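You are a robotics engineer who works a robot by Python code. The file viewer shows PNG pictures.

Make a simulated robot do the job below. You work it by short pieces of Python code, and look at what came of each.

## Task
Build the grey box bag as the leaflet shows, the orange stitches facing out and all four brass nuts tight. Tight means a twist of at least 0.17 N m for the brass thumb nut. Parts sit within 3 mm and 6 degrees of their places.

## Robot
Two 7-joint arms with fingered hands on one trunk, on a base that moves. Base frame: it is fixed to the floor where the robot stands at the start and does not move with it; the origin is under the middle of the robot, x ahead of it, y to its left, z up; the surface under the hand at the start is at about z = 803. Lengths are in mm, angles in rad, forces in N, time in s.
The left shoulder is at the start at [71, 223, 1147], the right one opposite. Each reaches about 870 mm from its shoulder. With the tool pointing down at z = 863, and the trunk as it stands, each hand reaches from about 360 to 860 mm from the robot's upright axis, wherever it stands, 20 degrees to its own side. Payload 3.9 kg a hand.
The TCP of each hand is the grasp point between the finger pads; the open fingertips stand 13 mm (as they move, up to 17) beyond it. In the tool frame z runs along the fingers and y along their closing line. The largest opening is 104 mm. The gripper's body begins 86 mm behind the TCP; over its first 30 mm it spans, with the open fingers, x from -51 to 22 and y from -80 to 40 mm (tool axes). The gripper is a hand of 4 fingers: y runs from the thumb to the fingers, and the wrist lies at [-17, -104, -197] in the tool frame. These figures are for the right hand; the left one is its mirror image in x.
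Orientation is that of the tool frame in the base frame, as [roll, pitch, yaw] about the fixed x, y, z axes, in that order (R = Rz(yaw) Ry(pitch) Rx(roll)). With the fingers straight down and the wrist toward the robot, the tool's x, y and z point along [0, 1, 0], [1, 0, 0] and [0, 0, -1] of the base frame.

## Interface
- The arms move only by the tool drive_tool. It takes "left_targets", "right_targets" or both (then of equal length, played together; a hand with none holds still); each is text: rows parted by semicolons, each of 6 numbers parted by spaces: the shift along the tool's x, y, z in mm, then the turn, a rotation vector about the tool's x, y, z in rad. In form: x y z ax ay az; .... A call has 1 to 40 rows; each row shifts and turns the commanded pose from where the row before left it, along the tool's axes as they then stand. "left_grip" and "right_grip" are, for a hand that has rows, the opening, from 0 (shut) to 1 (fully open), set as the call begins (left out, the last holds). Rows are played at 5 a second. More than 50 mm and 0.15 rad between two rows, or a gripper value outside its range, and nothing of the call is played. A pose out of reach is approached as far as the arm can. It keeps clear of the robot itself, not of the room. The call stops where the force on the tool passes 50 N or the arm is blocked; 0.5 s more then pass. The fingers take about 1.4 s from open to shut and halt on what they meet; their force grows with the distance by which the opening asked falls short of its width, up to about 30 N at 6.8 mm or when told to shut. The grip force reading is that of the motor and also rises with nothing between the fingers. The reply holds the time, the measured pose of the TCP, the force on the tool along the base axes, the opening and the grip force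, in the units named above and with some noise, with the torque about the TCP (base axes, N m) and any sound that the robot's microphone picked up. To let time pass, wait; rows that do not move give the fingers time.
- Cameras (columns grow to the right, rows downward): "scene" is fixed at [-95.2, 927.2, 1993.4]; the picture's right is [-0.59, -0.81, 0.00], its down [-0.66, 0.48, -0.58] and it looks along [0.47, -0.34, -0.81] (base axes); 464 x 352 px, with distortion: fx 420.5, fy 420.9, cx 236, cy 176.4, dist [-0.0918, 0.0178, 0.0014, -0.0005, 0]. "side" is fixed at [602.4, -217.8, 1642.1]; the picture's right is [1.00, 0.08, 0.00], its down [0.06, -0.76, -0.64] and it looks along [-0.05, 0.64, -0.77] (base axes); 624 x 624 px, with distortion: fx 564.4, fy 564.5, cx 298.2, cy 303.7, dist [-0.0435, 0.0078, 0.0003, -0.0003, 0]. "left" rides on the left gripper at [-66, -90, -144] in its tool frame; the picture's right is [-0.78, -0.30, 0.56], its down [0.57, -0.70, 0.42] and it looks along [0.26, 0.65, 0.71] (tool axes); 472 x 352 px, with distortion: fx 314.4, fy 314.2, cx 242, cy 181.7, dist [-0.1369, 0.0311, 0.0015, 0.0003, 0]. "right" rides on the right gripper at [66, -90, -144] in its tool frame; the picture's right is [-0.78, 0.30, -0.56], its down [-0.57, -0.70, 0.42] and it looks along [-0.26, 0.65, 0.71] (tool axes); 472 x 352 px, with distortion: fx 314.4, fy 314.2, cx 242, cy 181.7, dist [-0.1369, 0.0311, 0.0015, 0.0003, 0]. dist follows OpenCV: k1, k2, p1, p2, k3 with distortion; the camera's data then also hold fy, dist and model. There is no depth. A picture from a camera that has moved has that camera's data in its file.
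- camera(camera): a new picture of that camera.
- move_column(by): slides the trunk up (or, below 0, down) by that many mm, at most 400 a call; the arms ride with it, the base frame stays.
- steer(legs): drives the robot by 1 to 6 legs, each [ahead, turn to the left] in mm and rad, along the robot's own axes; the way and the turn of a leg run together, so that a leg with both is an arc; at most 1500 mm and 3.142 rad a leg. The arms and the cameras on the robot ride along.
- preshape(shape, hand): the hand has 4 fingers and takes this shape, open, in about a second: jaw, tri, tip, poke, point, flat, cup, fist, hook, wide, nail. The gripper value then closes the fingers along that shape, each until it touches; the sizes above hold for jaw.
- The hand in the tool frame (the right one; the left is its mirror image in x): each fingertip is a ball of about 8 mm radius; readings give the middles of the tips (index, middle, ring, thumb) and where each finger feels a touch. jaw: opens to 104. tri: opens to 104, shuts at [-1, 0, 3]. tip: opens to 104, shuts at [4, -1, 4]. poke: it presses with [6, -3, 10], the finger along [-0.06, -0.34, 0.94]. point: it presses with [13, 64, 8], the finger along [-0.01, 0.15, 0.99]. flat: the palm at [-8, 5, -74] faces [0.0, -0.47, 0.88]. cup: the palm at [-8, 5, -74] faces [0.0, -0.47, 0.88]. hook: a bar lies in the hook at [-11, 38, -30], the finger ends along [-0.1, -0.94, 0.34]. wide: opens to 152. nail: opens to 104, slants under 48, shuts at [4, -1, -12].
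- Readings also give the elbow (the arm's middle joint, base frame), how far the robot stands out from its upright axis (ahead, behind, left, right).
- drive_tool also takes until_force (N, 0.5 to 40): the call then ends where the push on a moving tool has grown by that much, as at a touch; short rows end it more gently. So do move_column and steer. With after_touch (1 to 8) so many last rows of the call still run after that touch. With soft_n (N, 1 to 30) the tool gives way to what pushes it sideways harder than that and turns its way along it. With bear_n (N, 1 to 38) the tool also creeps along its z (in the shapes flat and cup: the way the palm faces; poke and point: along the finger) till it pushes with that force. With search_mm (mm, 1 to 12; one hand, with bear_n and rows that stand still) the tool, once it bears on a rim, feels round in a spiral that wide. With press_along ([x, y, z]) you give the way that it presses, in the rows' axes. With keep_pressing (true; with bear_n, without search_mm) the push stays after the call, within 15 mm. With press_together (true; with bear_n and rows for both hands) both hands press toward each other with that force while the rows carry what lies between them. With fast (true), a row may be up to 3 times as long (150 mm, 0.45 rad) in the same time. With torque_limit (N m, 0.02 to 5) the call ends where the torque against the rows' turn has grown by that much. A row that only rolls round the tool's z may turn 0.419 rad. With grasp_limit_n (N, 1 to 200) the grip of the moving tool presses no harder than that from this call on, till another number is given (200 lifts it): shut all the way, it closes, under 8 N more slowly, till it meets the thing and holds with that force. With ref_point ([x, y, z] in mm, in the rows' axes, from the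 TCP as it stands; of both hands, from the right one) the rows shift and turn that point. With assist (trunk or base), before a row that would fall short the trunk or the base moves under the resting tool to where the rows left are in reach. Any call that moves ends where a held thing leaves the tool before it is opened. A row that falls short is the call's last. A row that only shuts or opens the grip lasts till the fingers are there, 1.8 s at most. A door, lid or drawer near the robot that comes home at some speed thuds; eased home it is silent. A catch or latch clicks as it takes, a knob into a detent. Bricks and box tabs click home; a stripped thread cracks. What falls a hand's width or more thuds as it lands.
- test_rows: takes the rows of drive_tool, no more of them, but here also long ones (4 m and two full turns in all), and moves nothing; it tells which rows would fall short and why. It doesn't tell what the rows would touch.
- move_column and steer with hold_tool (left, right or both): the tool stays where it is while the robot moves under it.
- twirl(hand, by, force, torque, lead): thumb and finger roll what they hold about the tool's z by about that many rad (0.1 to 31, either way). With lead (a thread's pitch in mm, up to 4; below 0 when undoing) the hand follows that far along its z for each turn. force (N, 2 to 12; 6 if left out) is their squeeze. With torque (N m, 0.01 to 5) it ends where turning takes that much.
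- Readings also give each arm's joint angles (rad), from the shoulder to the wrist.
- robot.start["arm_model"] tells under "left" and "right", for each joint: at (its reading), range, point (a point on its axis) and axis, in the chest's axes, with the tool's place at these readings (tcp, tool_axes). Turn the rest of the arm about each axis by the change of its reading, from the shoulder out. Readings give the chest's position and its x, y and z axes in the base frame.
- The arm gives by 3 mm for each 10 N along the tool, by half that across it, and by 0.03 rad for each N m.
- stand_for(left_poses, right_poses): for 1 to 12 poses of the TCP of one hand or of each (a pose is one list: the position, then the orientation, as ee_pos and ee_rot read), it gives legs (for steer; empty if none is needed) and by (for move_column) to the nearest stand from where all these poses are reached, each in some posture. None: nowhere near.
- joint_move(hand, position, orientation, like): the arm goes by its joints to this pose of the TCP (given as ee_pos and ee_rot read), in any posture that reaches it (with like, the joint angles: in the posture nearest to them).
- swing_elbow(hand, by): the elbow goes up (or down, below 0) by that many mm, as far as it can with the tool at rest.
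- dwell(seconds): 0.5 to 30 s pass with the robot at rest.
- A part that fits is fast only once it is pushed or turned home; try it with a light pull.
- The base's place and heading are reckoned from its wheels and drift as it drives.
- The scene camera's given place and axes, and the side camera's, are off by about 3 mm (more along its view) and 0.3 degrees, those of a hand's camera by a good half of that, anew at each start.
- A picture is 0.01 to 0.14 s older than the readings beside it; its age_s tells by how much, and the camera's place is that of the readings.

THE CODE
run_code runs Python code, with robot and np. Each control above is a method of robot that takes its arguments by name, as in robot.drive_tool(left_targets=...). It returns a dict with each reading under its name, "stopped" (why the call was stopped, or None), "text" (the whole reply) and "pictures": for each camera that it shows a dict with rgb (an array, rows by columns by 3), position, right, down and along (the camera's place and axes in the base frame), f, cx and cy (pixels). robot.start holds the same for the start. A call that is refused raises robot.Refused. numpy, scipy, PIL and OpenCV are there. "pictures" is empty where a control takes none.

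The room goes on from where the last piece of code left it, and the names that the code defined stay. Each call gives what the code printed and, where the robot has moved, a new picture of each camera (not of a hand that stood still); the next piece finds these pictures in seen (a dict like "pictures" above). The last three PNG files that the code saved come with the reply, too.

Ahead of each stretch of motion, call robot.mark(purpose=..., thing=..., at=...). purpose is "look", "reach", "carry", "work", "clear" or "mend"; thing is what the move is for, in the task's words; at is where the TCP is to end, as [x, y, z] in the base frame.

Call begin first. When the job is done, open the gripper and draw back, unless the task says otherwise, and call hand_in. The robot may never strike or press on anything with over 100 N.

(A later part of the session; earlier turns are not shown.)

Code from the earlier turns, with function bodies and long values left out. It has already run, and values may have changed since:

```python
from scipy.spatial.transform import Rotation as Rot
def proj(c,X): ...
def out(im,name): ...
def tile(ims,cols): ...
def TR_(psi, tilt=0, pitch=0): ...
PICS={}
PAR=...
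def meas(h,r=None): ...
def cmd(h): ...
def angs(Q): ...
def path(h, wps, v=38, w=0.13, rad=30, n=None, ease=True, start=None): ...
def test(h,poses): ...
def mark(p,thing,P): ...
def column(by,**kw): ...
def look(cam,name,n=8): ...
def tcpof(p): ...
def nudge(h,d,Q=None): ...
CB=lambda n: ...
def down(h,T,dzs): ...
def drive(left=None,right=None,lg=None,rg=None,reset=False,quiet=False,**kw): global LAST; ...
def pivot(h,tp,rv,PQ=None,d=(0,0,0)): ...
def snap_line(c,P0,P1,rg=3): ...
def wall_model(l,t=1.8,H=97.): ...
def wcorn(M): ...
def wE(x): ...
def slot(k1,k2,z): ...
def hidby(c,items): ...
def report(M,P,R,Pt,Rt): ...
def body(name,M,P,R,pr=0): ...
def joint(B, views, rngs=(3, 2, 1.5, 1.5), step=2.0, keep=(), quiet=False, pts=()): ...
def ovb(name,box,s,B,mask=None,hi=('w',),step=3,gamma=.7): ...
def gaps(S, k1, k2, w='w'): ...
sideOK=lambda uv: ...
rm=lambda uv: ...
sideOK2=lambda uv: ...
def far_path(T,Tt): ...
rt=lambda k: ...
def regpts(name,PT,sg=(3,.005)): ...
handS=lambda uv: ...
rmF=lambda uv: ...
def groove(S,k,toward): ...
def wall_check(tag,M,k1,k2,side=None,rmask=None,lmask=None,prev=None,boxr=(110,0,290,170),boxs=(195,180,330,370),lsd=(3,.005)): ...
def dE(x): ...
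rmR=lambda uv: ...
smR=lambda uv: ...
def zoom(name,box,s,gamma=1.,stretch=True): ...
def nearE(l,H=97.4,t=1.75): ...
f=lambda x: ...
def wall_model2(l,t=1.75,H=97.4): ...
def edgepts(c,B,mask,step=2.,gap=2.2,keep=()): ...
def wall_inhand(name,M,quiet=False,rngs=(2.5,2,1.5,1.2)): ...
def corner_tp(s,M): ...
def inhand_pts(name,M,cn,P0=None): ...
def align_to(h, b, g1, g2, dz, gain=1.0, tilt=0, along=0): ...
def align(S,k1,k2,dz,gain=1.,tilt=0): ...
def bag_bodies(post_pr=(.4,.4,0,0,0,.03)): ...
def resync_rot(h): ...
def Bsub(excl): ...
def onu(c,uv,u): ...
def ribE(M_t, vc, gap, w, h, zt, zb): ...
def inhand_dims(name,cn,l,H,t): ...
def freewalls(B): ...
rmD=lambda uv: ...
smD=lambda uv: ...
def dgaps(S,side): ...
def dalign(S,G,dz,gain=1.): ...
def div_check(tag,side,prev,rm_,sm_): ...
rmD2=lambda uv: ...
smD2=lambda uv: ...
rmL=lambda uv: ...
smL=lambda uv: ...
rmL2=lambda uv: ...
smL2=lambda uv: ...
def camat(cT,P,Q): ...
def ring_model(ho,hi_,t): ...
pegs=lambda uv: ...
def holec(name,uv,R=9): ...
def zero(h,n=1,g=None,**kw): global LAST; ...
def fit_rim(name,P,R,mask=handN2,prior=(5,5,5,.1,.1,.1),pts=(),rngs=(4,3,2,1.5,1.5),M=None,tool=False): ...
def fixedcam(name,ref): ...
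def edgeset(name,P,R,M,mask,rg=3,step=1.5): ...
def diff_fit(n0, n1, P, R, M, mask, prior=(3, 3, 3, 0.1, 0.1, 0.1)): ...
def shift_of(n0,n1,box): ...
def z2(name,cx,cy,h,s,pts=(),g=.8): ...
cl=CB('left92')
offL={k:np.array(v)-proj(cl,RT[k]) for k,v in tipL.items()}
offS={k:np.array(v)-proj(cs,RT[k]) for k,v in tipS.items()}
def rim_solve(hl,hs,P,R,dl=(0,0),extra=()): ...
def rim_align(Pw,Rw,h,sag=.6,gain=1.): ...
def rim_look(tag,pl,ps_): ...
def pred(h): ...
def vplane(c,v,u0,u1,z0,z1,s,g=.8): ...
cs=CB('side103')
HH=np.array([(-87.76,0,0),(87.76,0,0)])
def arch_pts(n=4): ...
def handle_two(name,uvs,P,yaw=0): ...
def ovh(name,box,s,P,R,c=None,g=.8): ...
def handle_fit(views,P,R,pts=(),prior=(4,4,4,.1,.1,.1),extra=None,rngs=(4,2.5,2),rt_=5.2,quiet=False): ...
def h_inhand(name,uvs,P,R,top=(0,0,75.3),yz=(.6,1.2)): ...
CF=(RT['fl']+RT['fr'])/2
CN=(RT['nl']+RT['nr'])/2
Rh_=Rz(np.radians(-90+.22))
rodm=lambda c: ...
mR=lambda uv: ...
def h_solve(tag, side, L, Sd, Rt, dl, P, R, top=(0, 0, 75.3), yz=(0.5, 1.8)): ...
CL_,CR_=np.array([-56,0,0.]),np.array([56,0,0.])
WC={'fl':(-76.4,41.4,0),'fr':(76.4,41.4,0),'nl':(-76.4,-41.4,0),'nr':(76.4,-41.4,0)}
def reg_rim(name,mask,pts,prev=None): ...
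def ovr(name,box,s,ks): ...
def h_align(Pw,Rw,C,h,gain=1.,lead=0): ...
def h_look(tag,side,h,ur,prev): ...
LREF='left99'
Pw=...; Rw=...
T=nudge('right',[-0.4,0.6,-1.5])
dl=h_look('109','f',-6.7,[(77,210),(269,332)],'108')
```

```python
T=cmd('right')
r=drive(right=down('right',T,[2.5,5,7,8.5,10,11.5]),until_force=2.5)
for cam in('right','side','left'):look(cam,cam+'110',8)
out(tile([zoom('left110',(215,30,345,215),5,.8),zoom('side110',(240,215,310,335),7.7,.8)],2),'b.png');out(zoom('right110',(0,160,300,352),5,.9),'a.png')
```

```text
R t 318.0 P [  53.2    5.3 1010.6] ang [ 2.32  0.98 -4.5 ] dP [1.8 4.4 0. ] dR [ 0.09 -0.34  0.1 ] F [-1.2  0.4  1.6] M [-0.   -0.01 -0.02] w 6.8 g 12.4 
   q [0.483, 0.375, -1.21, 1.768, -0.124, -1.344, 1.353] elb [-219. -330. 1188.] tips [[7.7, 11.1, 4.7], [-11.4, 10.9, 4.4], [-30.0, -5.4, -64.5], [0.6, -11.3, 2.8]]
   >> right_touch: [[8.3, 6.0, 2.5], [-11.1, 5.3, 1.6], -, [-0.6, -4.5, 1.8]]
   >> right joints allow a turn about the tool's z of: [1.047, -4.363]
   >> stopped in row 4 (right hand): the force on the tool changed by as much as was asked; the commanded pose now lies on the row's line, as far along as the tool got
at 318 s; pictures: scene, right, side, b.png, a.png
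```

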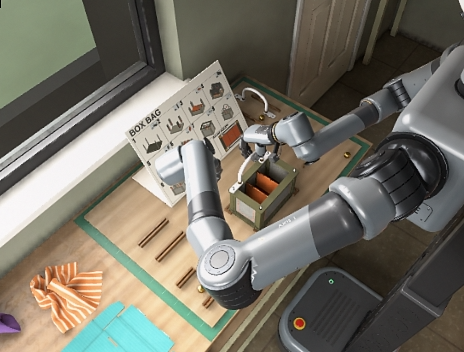

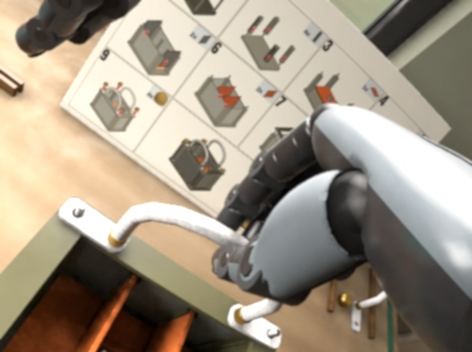

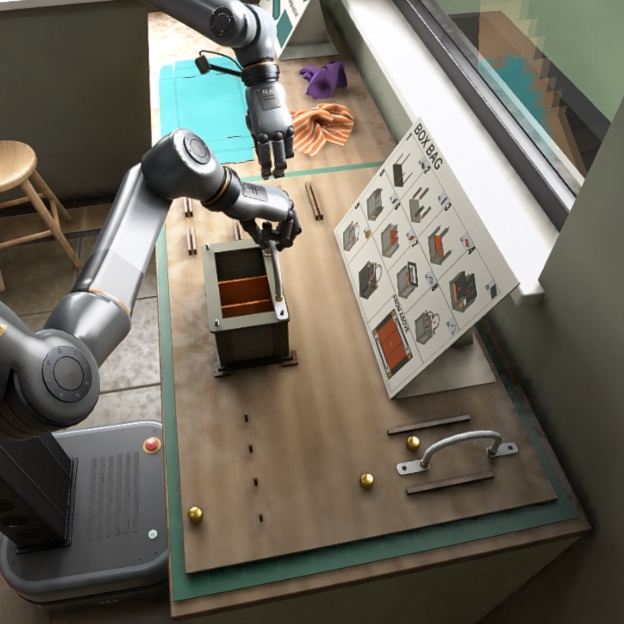

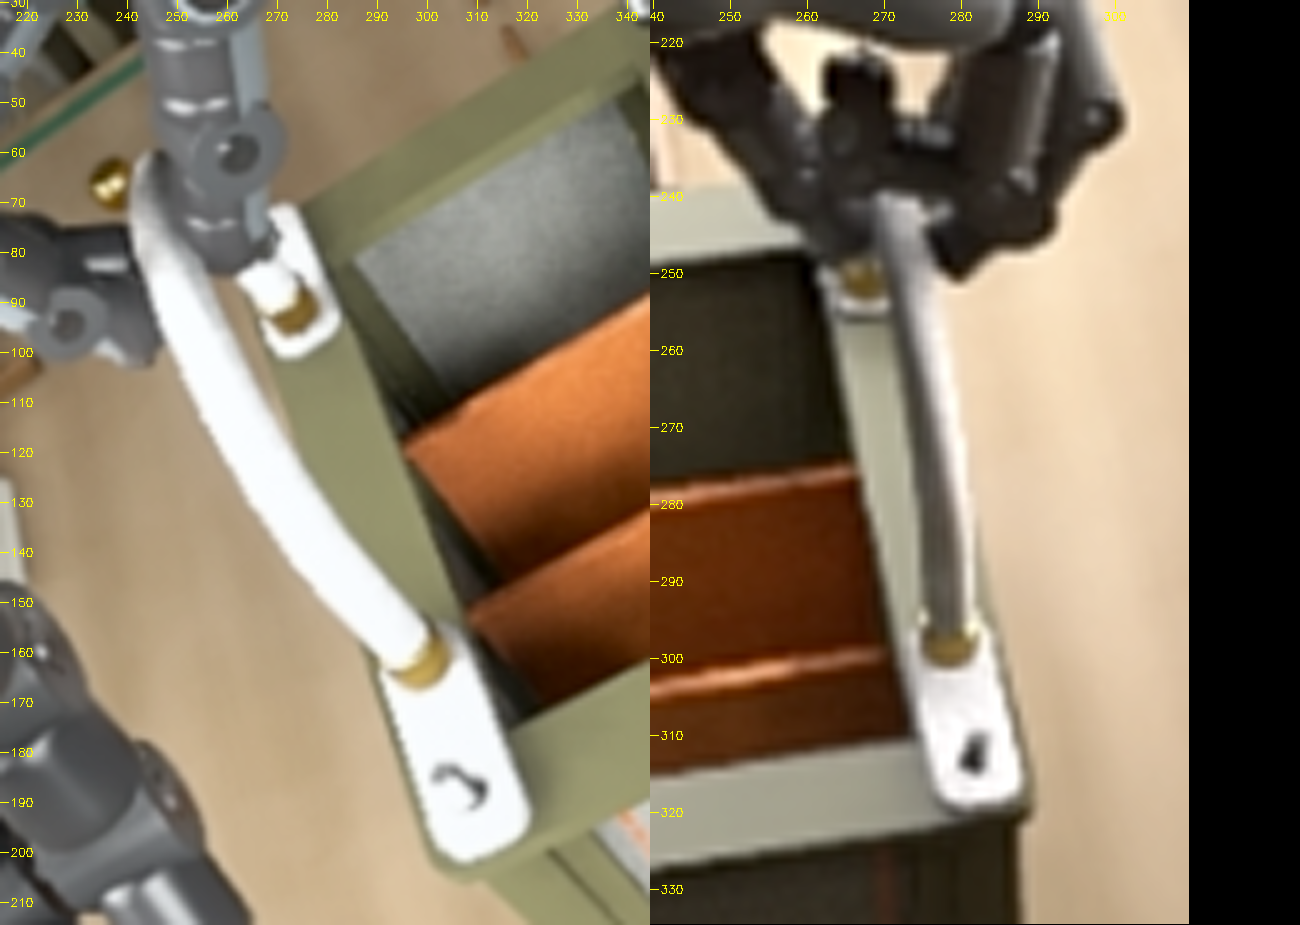

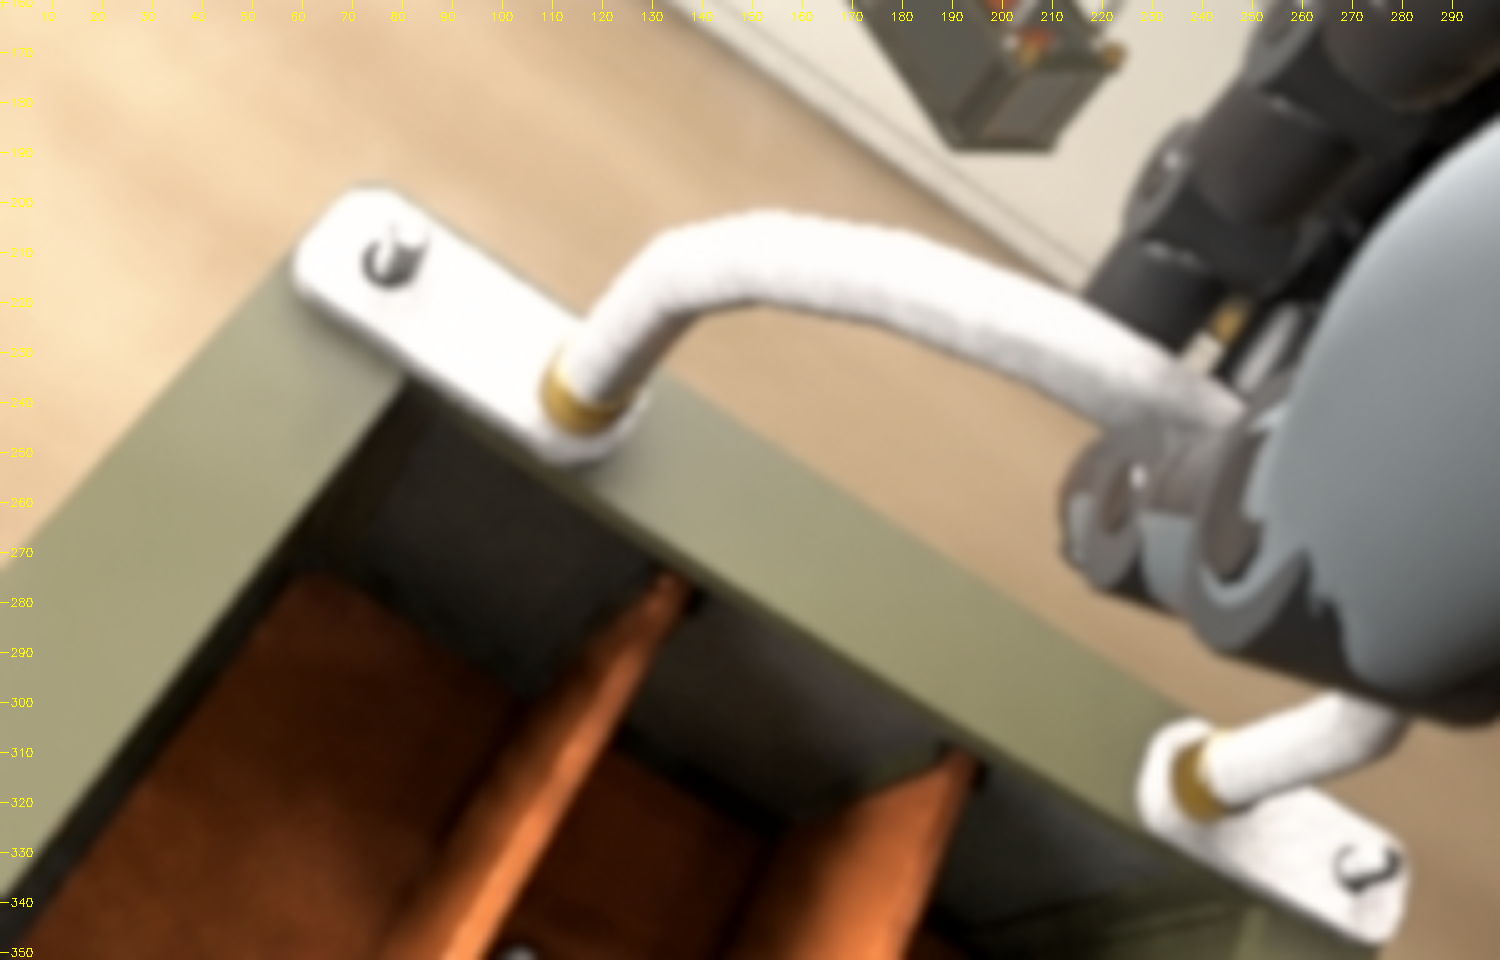

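```python
T=nudge('right',[-0.9,-0.6,-0.3])
r=drive(right=[T]+down('right',T,[1,2,3,4,5]),until_force=3)
for cam in('right','side','left'):look(cam,cam+'111',8)
out(tile([zoom('left111',(215,30,345,215),5,.8),zoom('side111',(240,215,310,335),7.7,.8)],2),'b.png');out(zoom('right111',(0,160,300,352),5,.9),'a.png')
```

```text
R t 319.4 P [  51.8    4.2 1010.2] ang [ 2.32  0.98 -4.5 ] dP [ 0.4  3.4 -0.4] dR [ 0.09 -0.34  0.1 ] F [0.7 0.5 0.5] M [-0.01 -0.01  0.  ] w 6.7 g 12.1 
   q [0.478, 0.377, -1.21, 1.772, -0.127, -1.346, 1.351] elb [-219. -334. 1190.] tips [[7.7, 11.1, 4.7], [-11.4, 10.9, 4.4], [-30.0, -5.4, -64.5], [0.6, -11.3, 2.8]]
   >> right_touch: [[7.3, 6.3, 3.3], [-10.5, 4.7, 1.5], -, [1.0, -5.0, 2.9]]
   >> right joints allow a turn about the tool's z of: [1.047, -4.363]
   >> stopped in row 4 (right hand): the force on the tool changed by as much as was asked; the commanded pose now lies on the row's line, as far along as the tool got
at 319 s; pictures: scene, side, b.png, a.png
```

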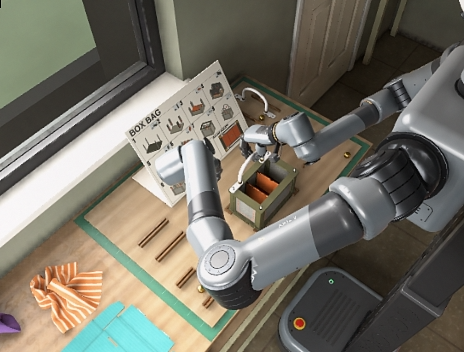

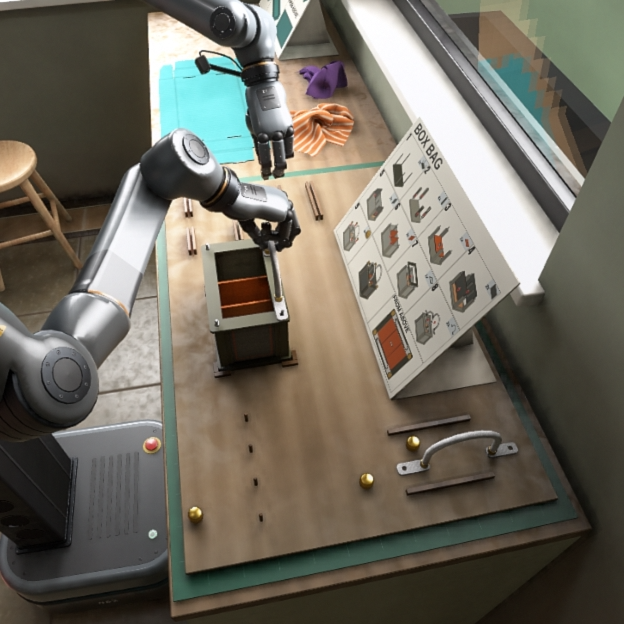

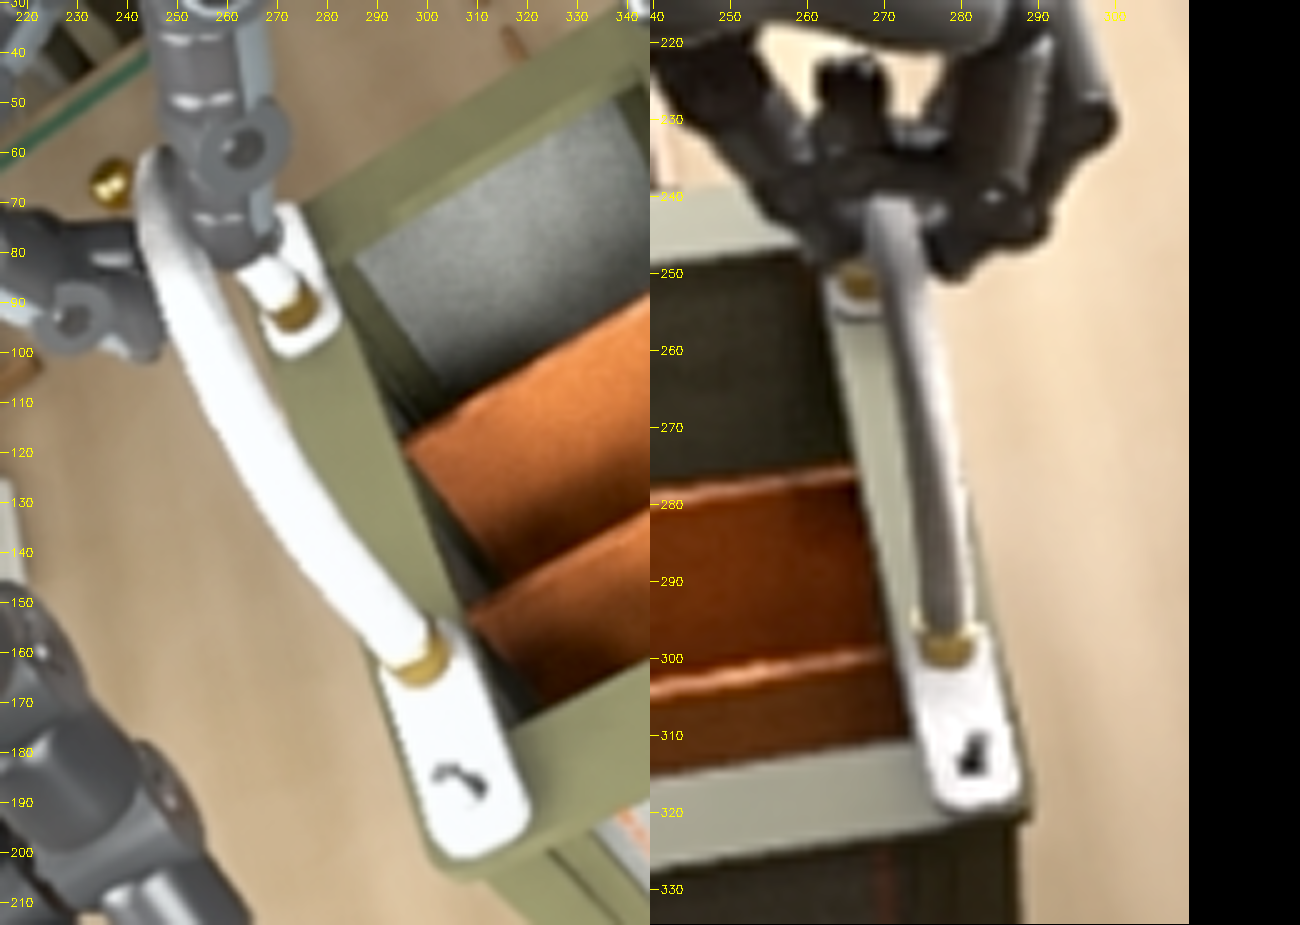

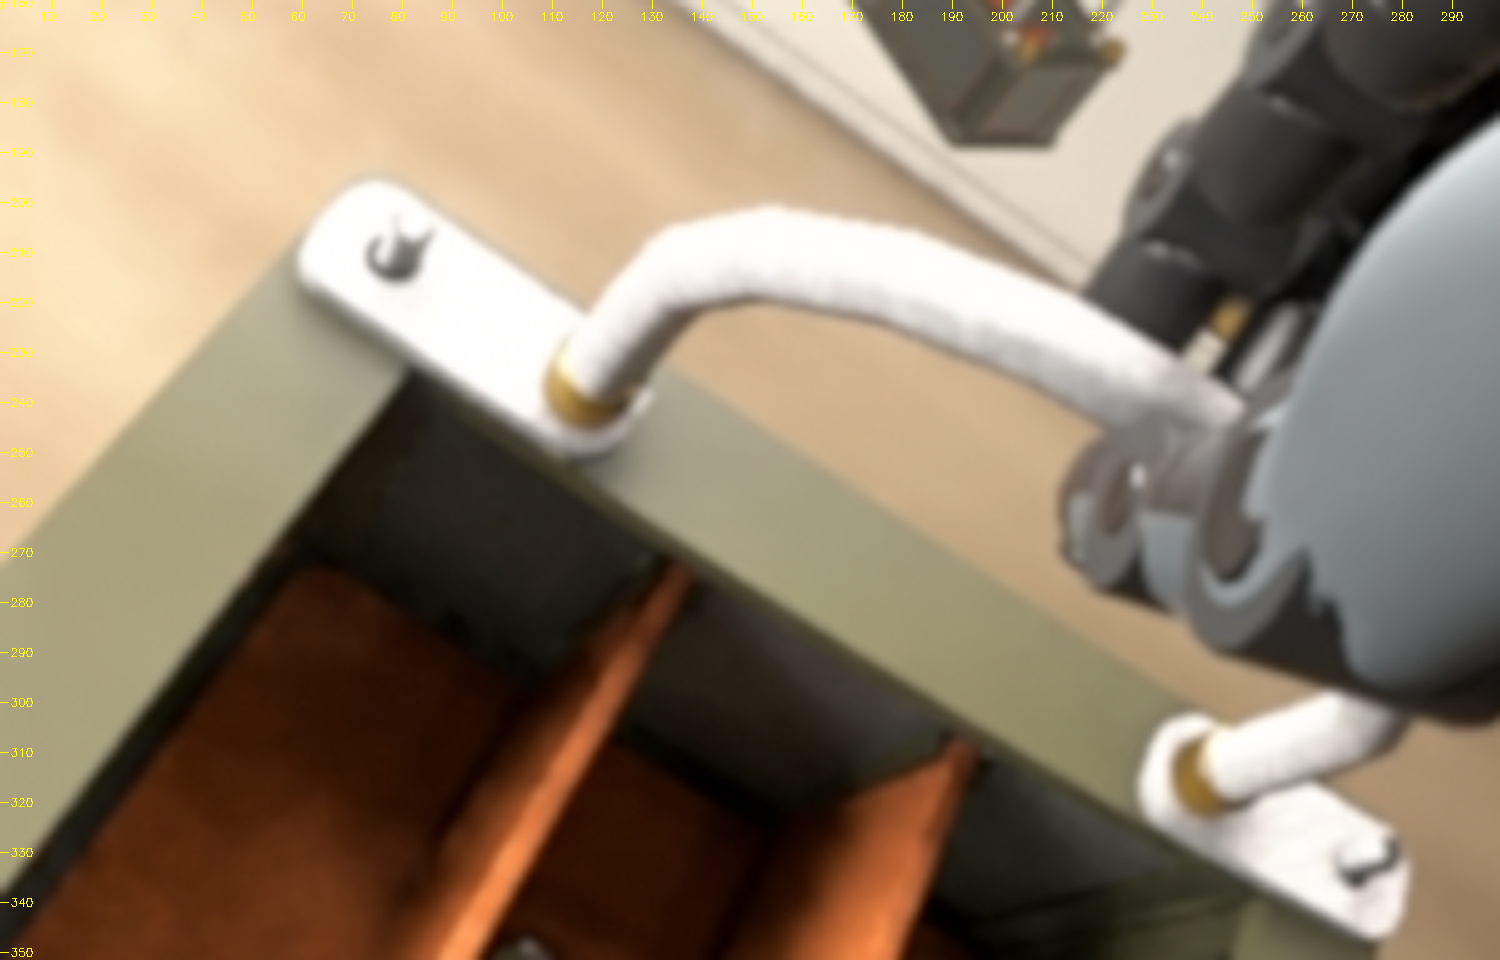

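```python
P0,Q0=cmd('right')
Qh=TR_(90,-21);G2=np.array([285.3-26,-328.06,819+70.9]);Ph_=G2-Qh@[-1,0,38]+[-1,-3.5,0]
ps=path('right',[(P0+[0,0,34],Q0),(np.array([130,-170,1050.]),TR_(45,-8)),(Ph_+[0,0,112],Qh)],rad=[14,60,0],start=(P0+[0,0,.3],Q0));print(len(ps));test('right',ps)
mark('clear','first handle',P0+[0,0,34])
r=drive(right=[(P0+[0,0,0.3],Q0)],rg=0.32,quiet=True)
mark('reach','far handle',G2)
r=drive(right=ps)
for cam in('right','side','left'):look(cam,cam+'112',8)
out(tile([zoom('left112',(215,0,445,215),4,.8),zoom('side112',(195,215,310,345),6.6,.8)],2),'b.png')
```

```text
15
every row is in reach
right fingertips at the last pose, as now bent (base frame): [[761.0, 176.0, 1030.0], [778.0, 180.0, 1037.0], [776.0, 163.0, 1107.0], [774.0, 156.0, 1034.0]]
R t 324.3 P [ 242.6 -327.6 1036.5] ang [ 90.01 -20.91  -0.14] dP [-1.1  4.  -0.5] dR [0.14 0.09 0.01] F [-0.7  0.3 -0.4] M [ 0.02  0.03 -0.02] w 33.4 g 0.0 
   q [0.913, 0.878, -0.962, 1.018, 1.979, -0.977, -1.735] elb [-143. -435. 1339.] tips [[9.1, 24.9, 4.5], [-11.2, 24.6, 4.1], [-29.7, -7.5, -54.3], [-0.6, -25.2, 2.6]]
   >> right joints allow a turn about the tool's z of: [0.698, -0.698]
at 324 s; pictures: scene, right, side, b.png
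```

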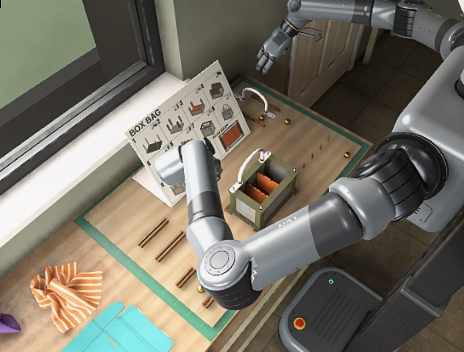

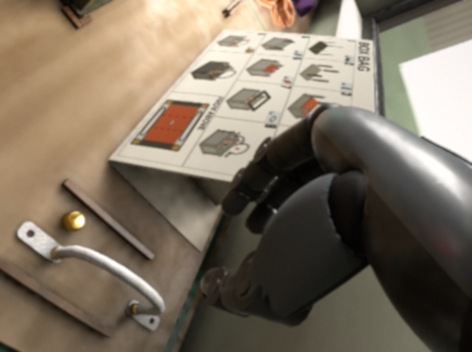

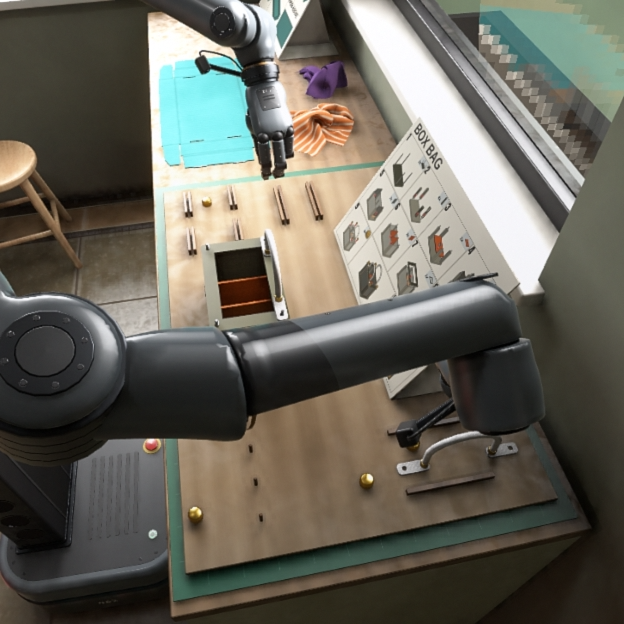

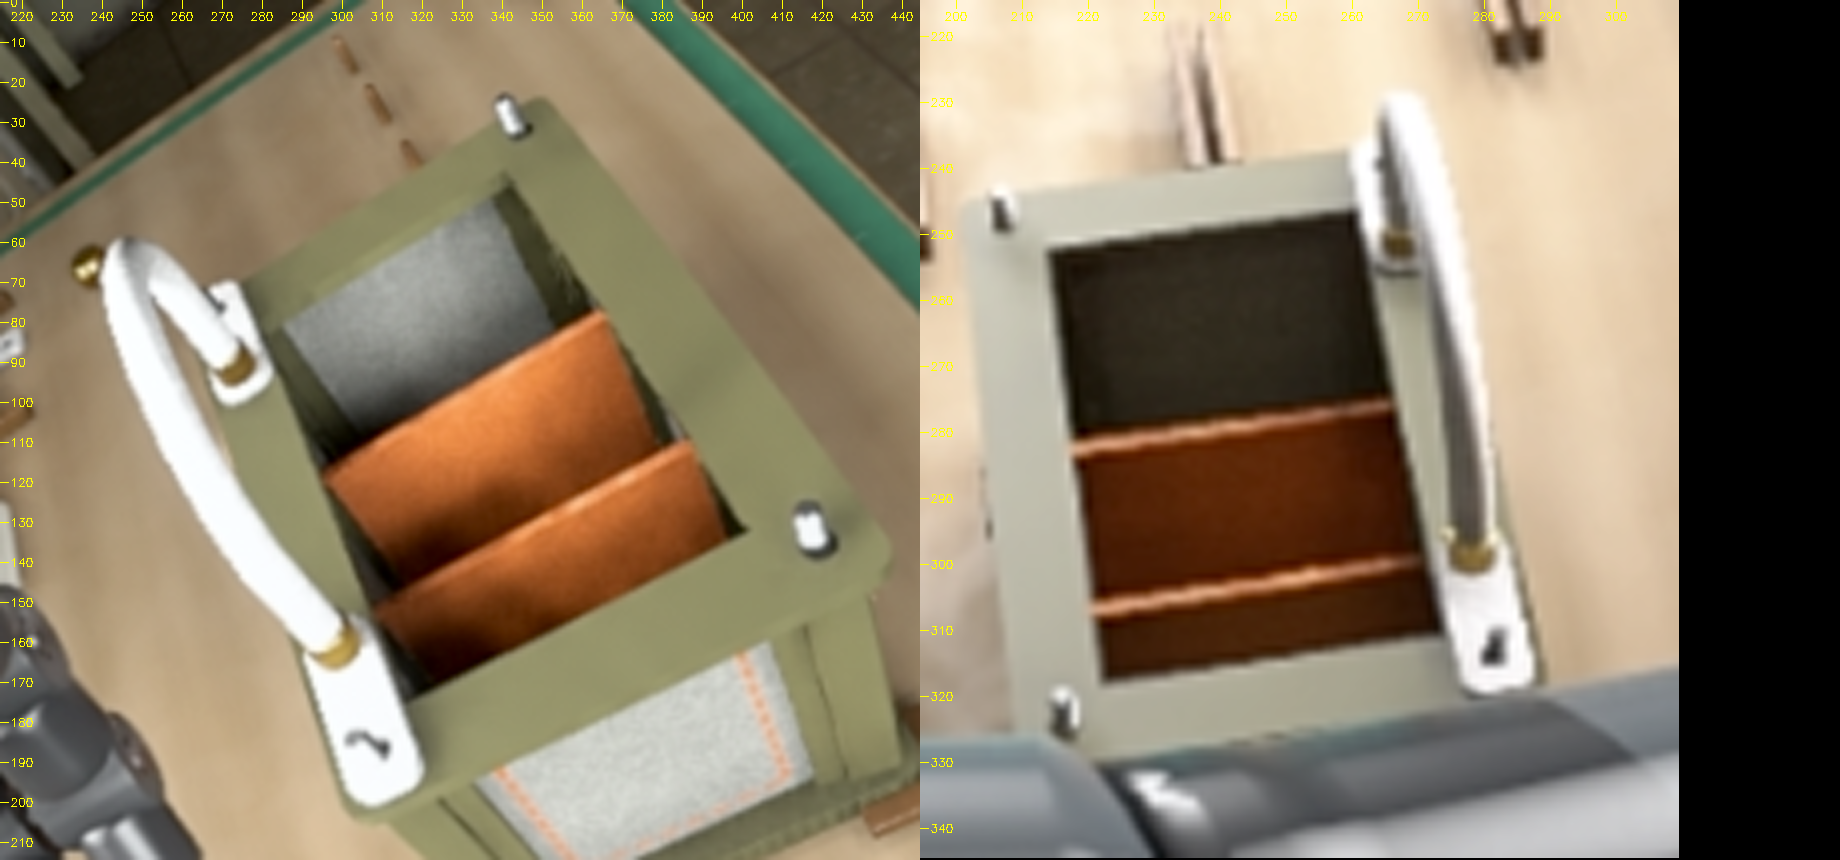

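```python
r=column(-112)
for cam in('right','side','left'):look(cam,cam+'113',8)
c=CB('right113');Pf0=np.array([285.3,-328.06,819.]);uv0=proj(c,HH+Pf0);print(uv0)
out(ovh('right113',(0,130,330,352),5,Pf0,np.eye(3)),'a.png')
```

```text
L t 326.2 P [ 70.8 171.4 922.2] ang [-79.88   0.06  -0.21] dP [ 0.8  1.4 -0.8] dR [-0.19 -0.09  0.12] F [ 0.5  0.3 -0.3] M [-0.   -0.01  0.02] w 22.8 g 0.1 
   q [0.56, 1.213, -0.88, 1.854, 1.724, -0.873, -0.902] elb [-227.  433. 1237.] tips [[-8.3, 18.5, 3.8], [11.2, 19.6, 3.8], [29.2, -7.2, -53.3], [0.1, -19.7, 2.8]]
R t 326.2 P [ 241.9 -328.2  926.5] ang [ 89.89 -21.08  -0.14] dP [-1.8  3.3  1.5] dR [ 0.14 -0.09 -0.11] F [ 0.1 -0.  -0.6] M [-0.01 -0.01 -0.01] w 33.4 g 0.2 
   q [0.922, 0.887, -0.984, 1.026, 1.995, -0.965, -1.73] elb [-145. -438. 1232.] tips [[9.1, 24.9, 4.5], [-11.2, 24.6, 4.1], [-29.7, -7.5, -54.3], [-0.6, -25.2, 2.6]]
[[ 86.42 216.73]
 [222.4  326.14]]
at 326 s; pictures: scene, right, left, side, a.png
```

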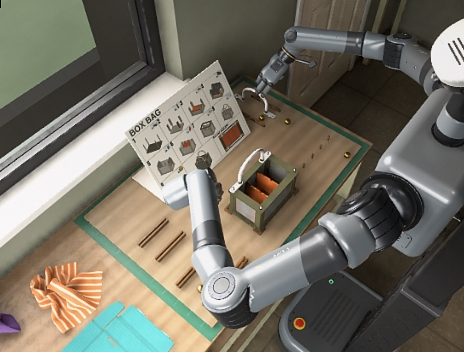

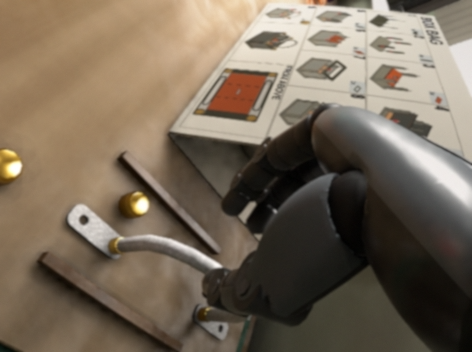

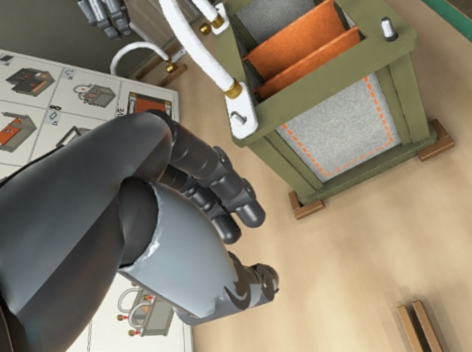

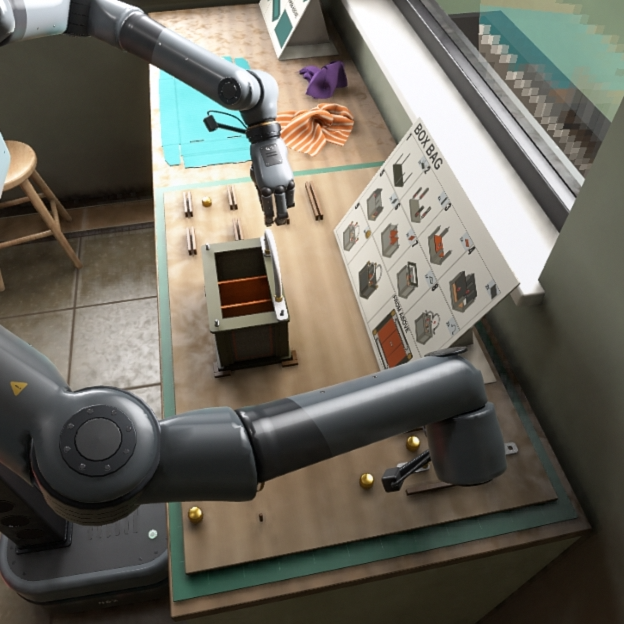

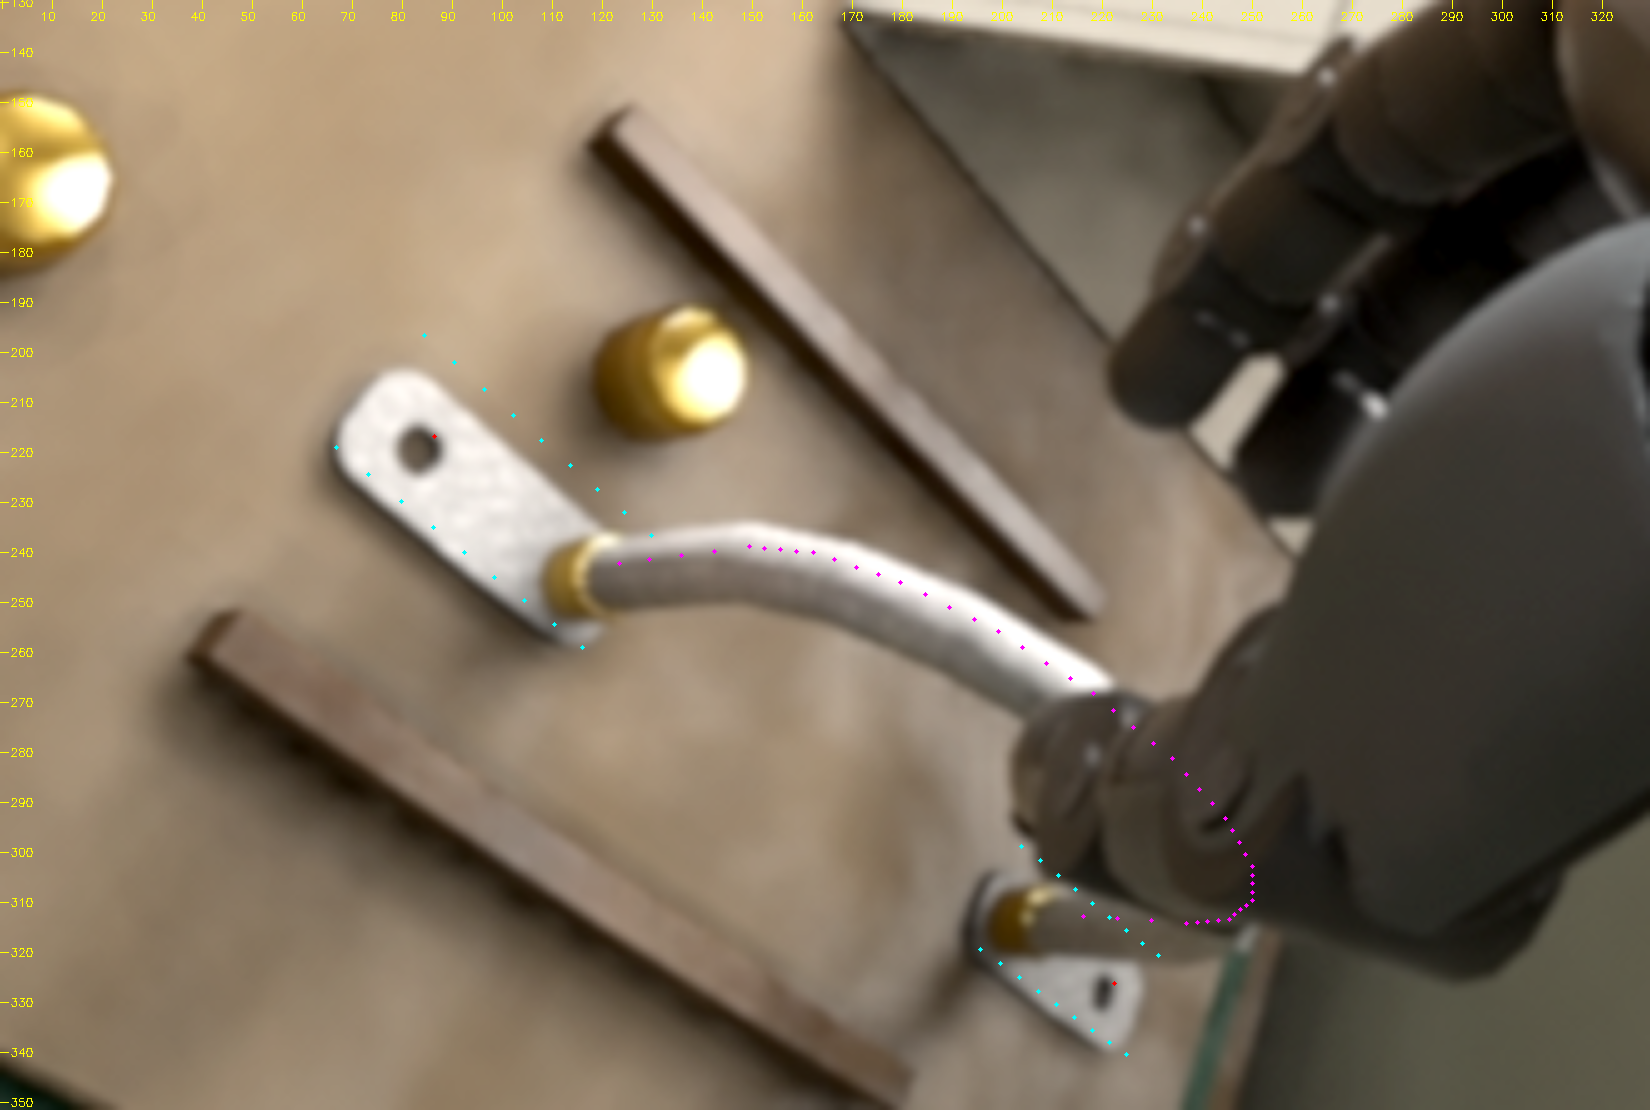

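```python
uvs=np.array([holec('right113',(83.3,219.3),7)[0],holec('right113',(220.2,328),4)[0]]);print(uvs)
Pn,Rn=handle_two('right113',uvs,Pf0);Pt,Qt=tcpof(PICS['right113']);gp=np.array([-26,0,70.9]);g=(Pn+Rn@gp-Pt)@Qt;print(Pn,np.degrees(np.arctan2(Rn[1,0],Rn[0,0])),'tcp',Pt,angs(Qt),'grip spot in tool',g)
P0,Q0=cmd('right');d=g-[-1.2,0.3,2.3];T=(P0+Q0@d,Q0);print(d)
ps=path('right',[(P0+Q0@[d[0],d[1],d[2]*.55],Q0),T],v=22,rad=8);test('right',ps)
if abs(d[1])<6 and abs(d[0])<6:
    r=drive(right=ps,until_force=2.5)
    look('right','right114',8);Pt,Qt=tcpof(PICS['right114']);print('grip spot in tool',(Pn+Rn@gp-Pt)@Qt,proj(CB('right114'),HH@Rn.T+Pn))
    out(ovh('right114',(30,150,320,352),5,Pn,Rn),'a.png')
```

```text
[[ 83.51 219.44]
 [220.11 328.05]]
[ 285.47 -330.15  816.76] -0.02446648810294811 tcp [ 240.88 -328.71  926.26] [ 89.89 -20.93  -0.05] grip spot in tool [-3.58 -1.42 42.7 ]
[-2.38 -1.72 40.4 ]
every row is in reach
right fingertips at the last pose, as now bent (base frame): [[772.0, 192.0, 882.0], [791.0, 196.0, 889.0], [796.0, 165.0, 950.0], [793.0, 146.0, 886.0]]
R t 328.2 P [ 259.6 -331.1  888.2] ang [ 89.99 -20.91  -0.09] dP [-0.8  2.2  0. ] dR [ 0.09  0.09 -0.01] F [-0.4  0.2  0.2] M [ 0.    0.04 -0.01] w 33.4 g 0.0 
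   q [0.977, 0.668, -0.927, 0.637, 1.981, -1.044, -1.927] elb [-113. -381. 1214.] tips [[9.1, 24.9, 4.5], [-11.2, 24.6, 4.1], [-29.7, -7.5, -54.3], [-0.6, -25.2, 2.6]]
   >> right joints allow a turn about the tool's z of: [0.698, 0.0]
grip spot in tool [1.16 1.36 0.13] [[ 91.13 188.91]
 [240.61 319.33]]
at 328 s; pictures: scene, right, side, a.png
```

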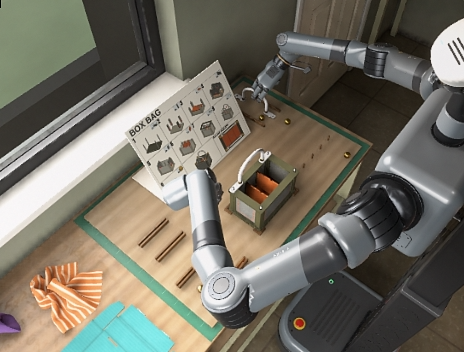

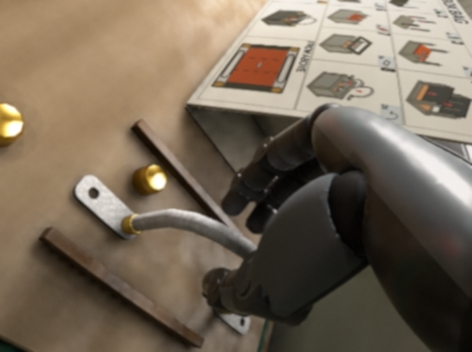

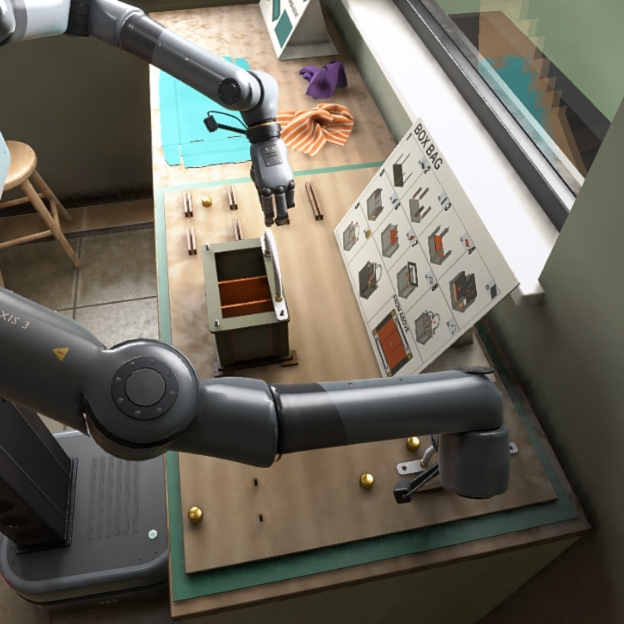

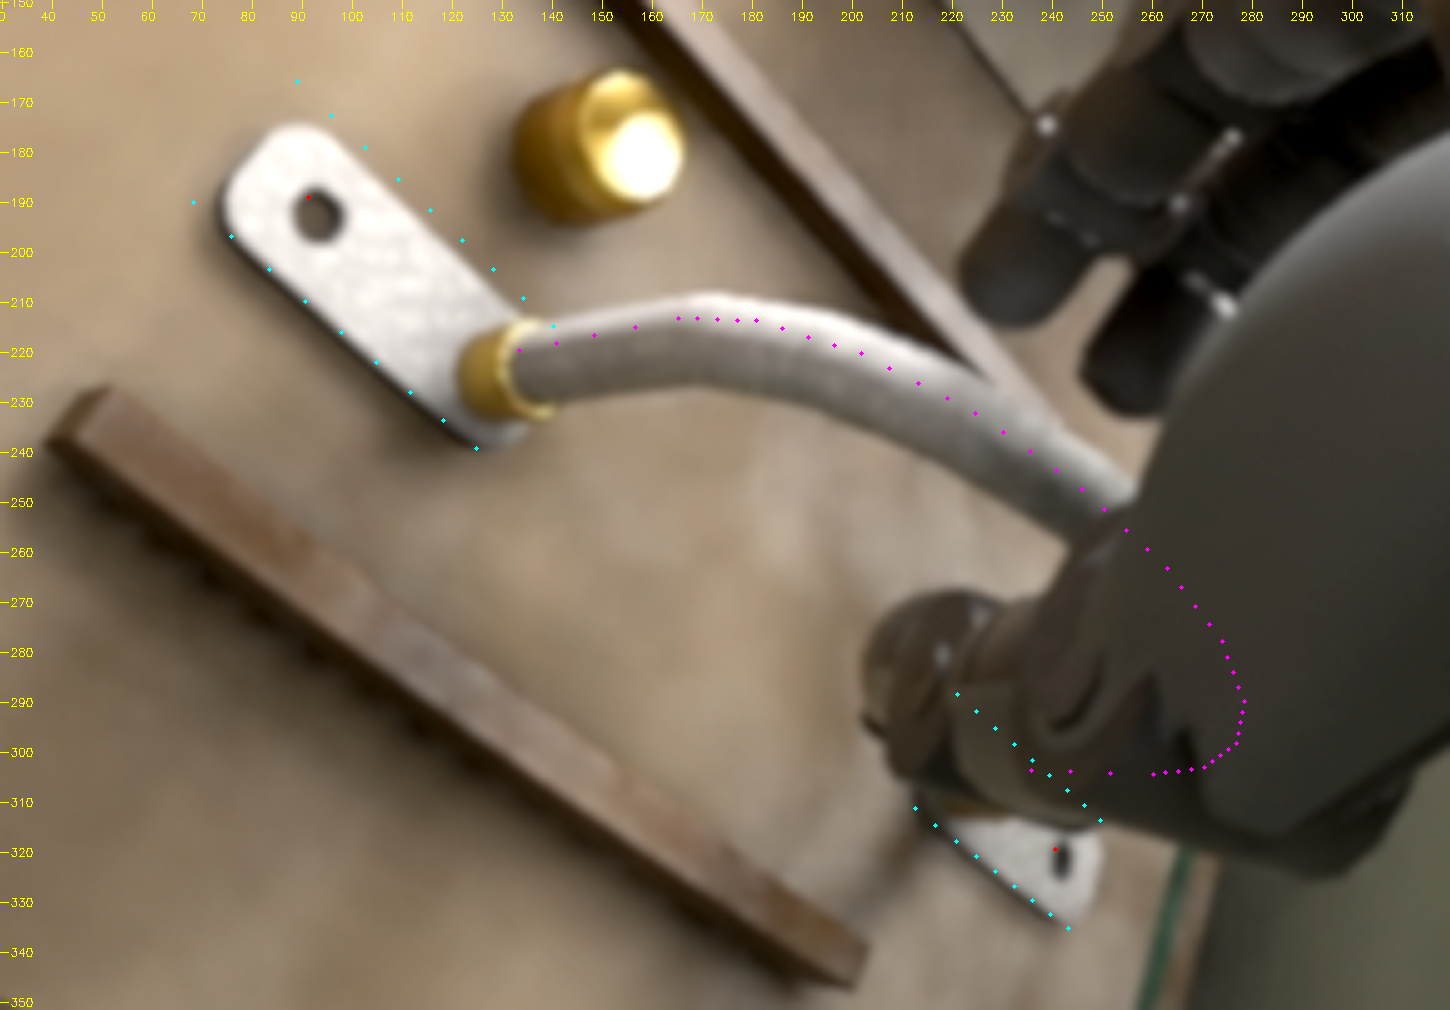

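```python
r=drive(right=[cmd('right')],rg=0,grasp_limit_n=12)
look('right','right115',8)
tch=r['right_touch'];print(tch)
out(zoom('right115',(30,150,320,352),5,.8),'a.png')
```

```text
R t 330.3 P [ 259.3 -331.3  888.3] ang [ 89.87 -20.91  -0.09] dP [-1.1  2.   0.1] dR [ 0.09  0.09 -0.13] F [0.7 0.6 0.6] M [ 0.03  0.02 -0.01] w 5.5 g 11.9 
   q [0.977, 0.67, -0.927, 0.641, 1.981, -1.042, -1.923] elb [-117. -381. 1215.] tips [[6.3, 8.6, 3.9], [-10.4, 9.1, 3.2], [-30.2, -7.6, -60.5], [0.3, -14.2, 2.6]]
   >> left_mean force: [0.09, 0.17, -0.1]
   >> right_mean force: [0.09, -0.15, 0.02]
   >> right_touch: [[7.8, 3.1, 2.6], [-11.1, 2.3, 2.4], -, [-0.6, -8.0, 3.1]]
   >> right joints allow a turn about the tool's z of: [0.698, 0.0]
[[7.8, 3.1, 2.6], [-11.1, 2.3, 2.4], None, [-0.6, -8.0, 3.1]]
at 330 s; pictures: scene, right, side, a.png
```

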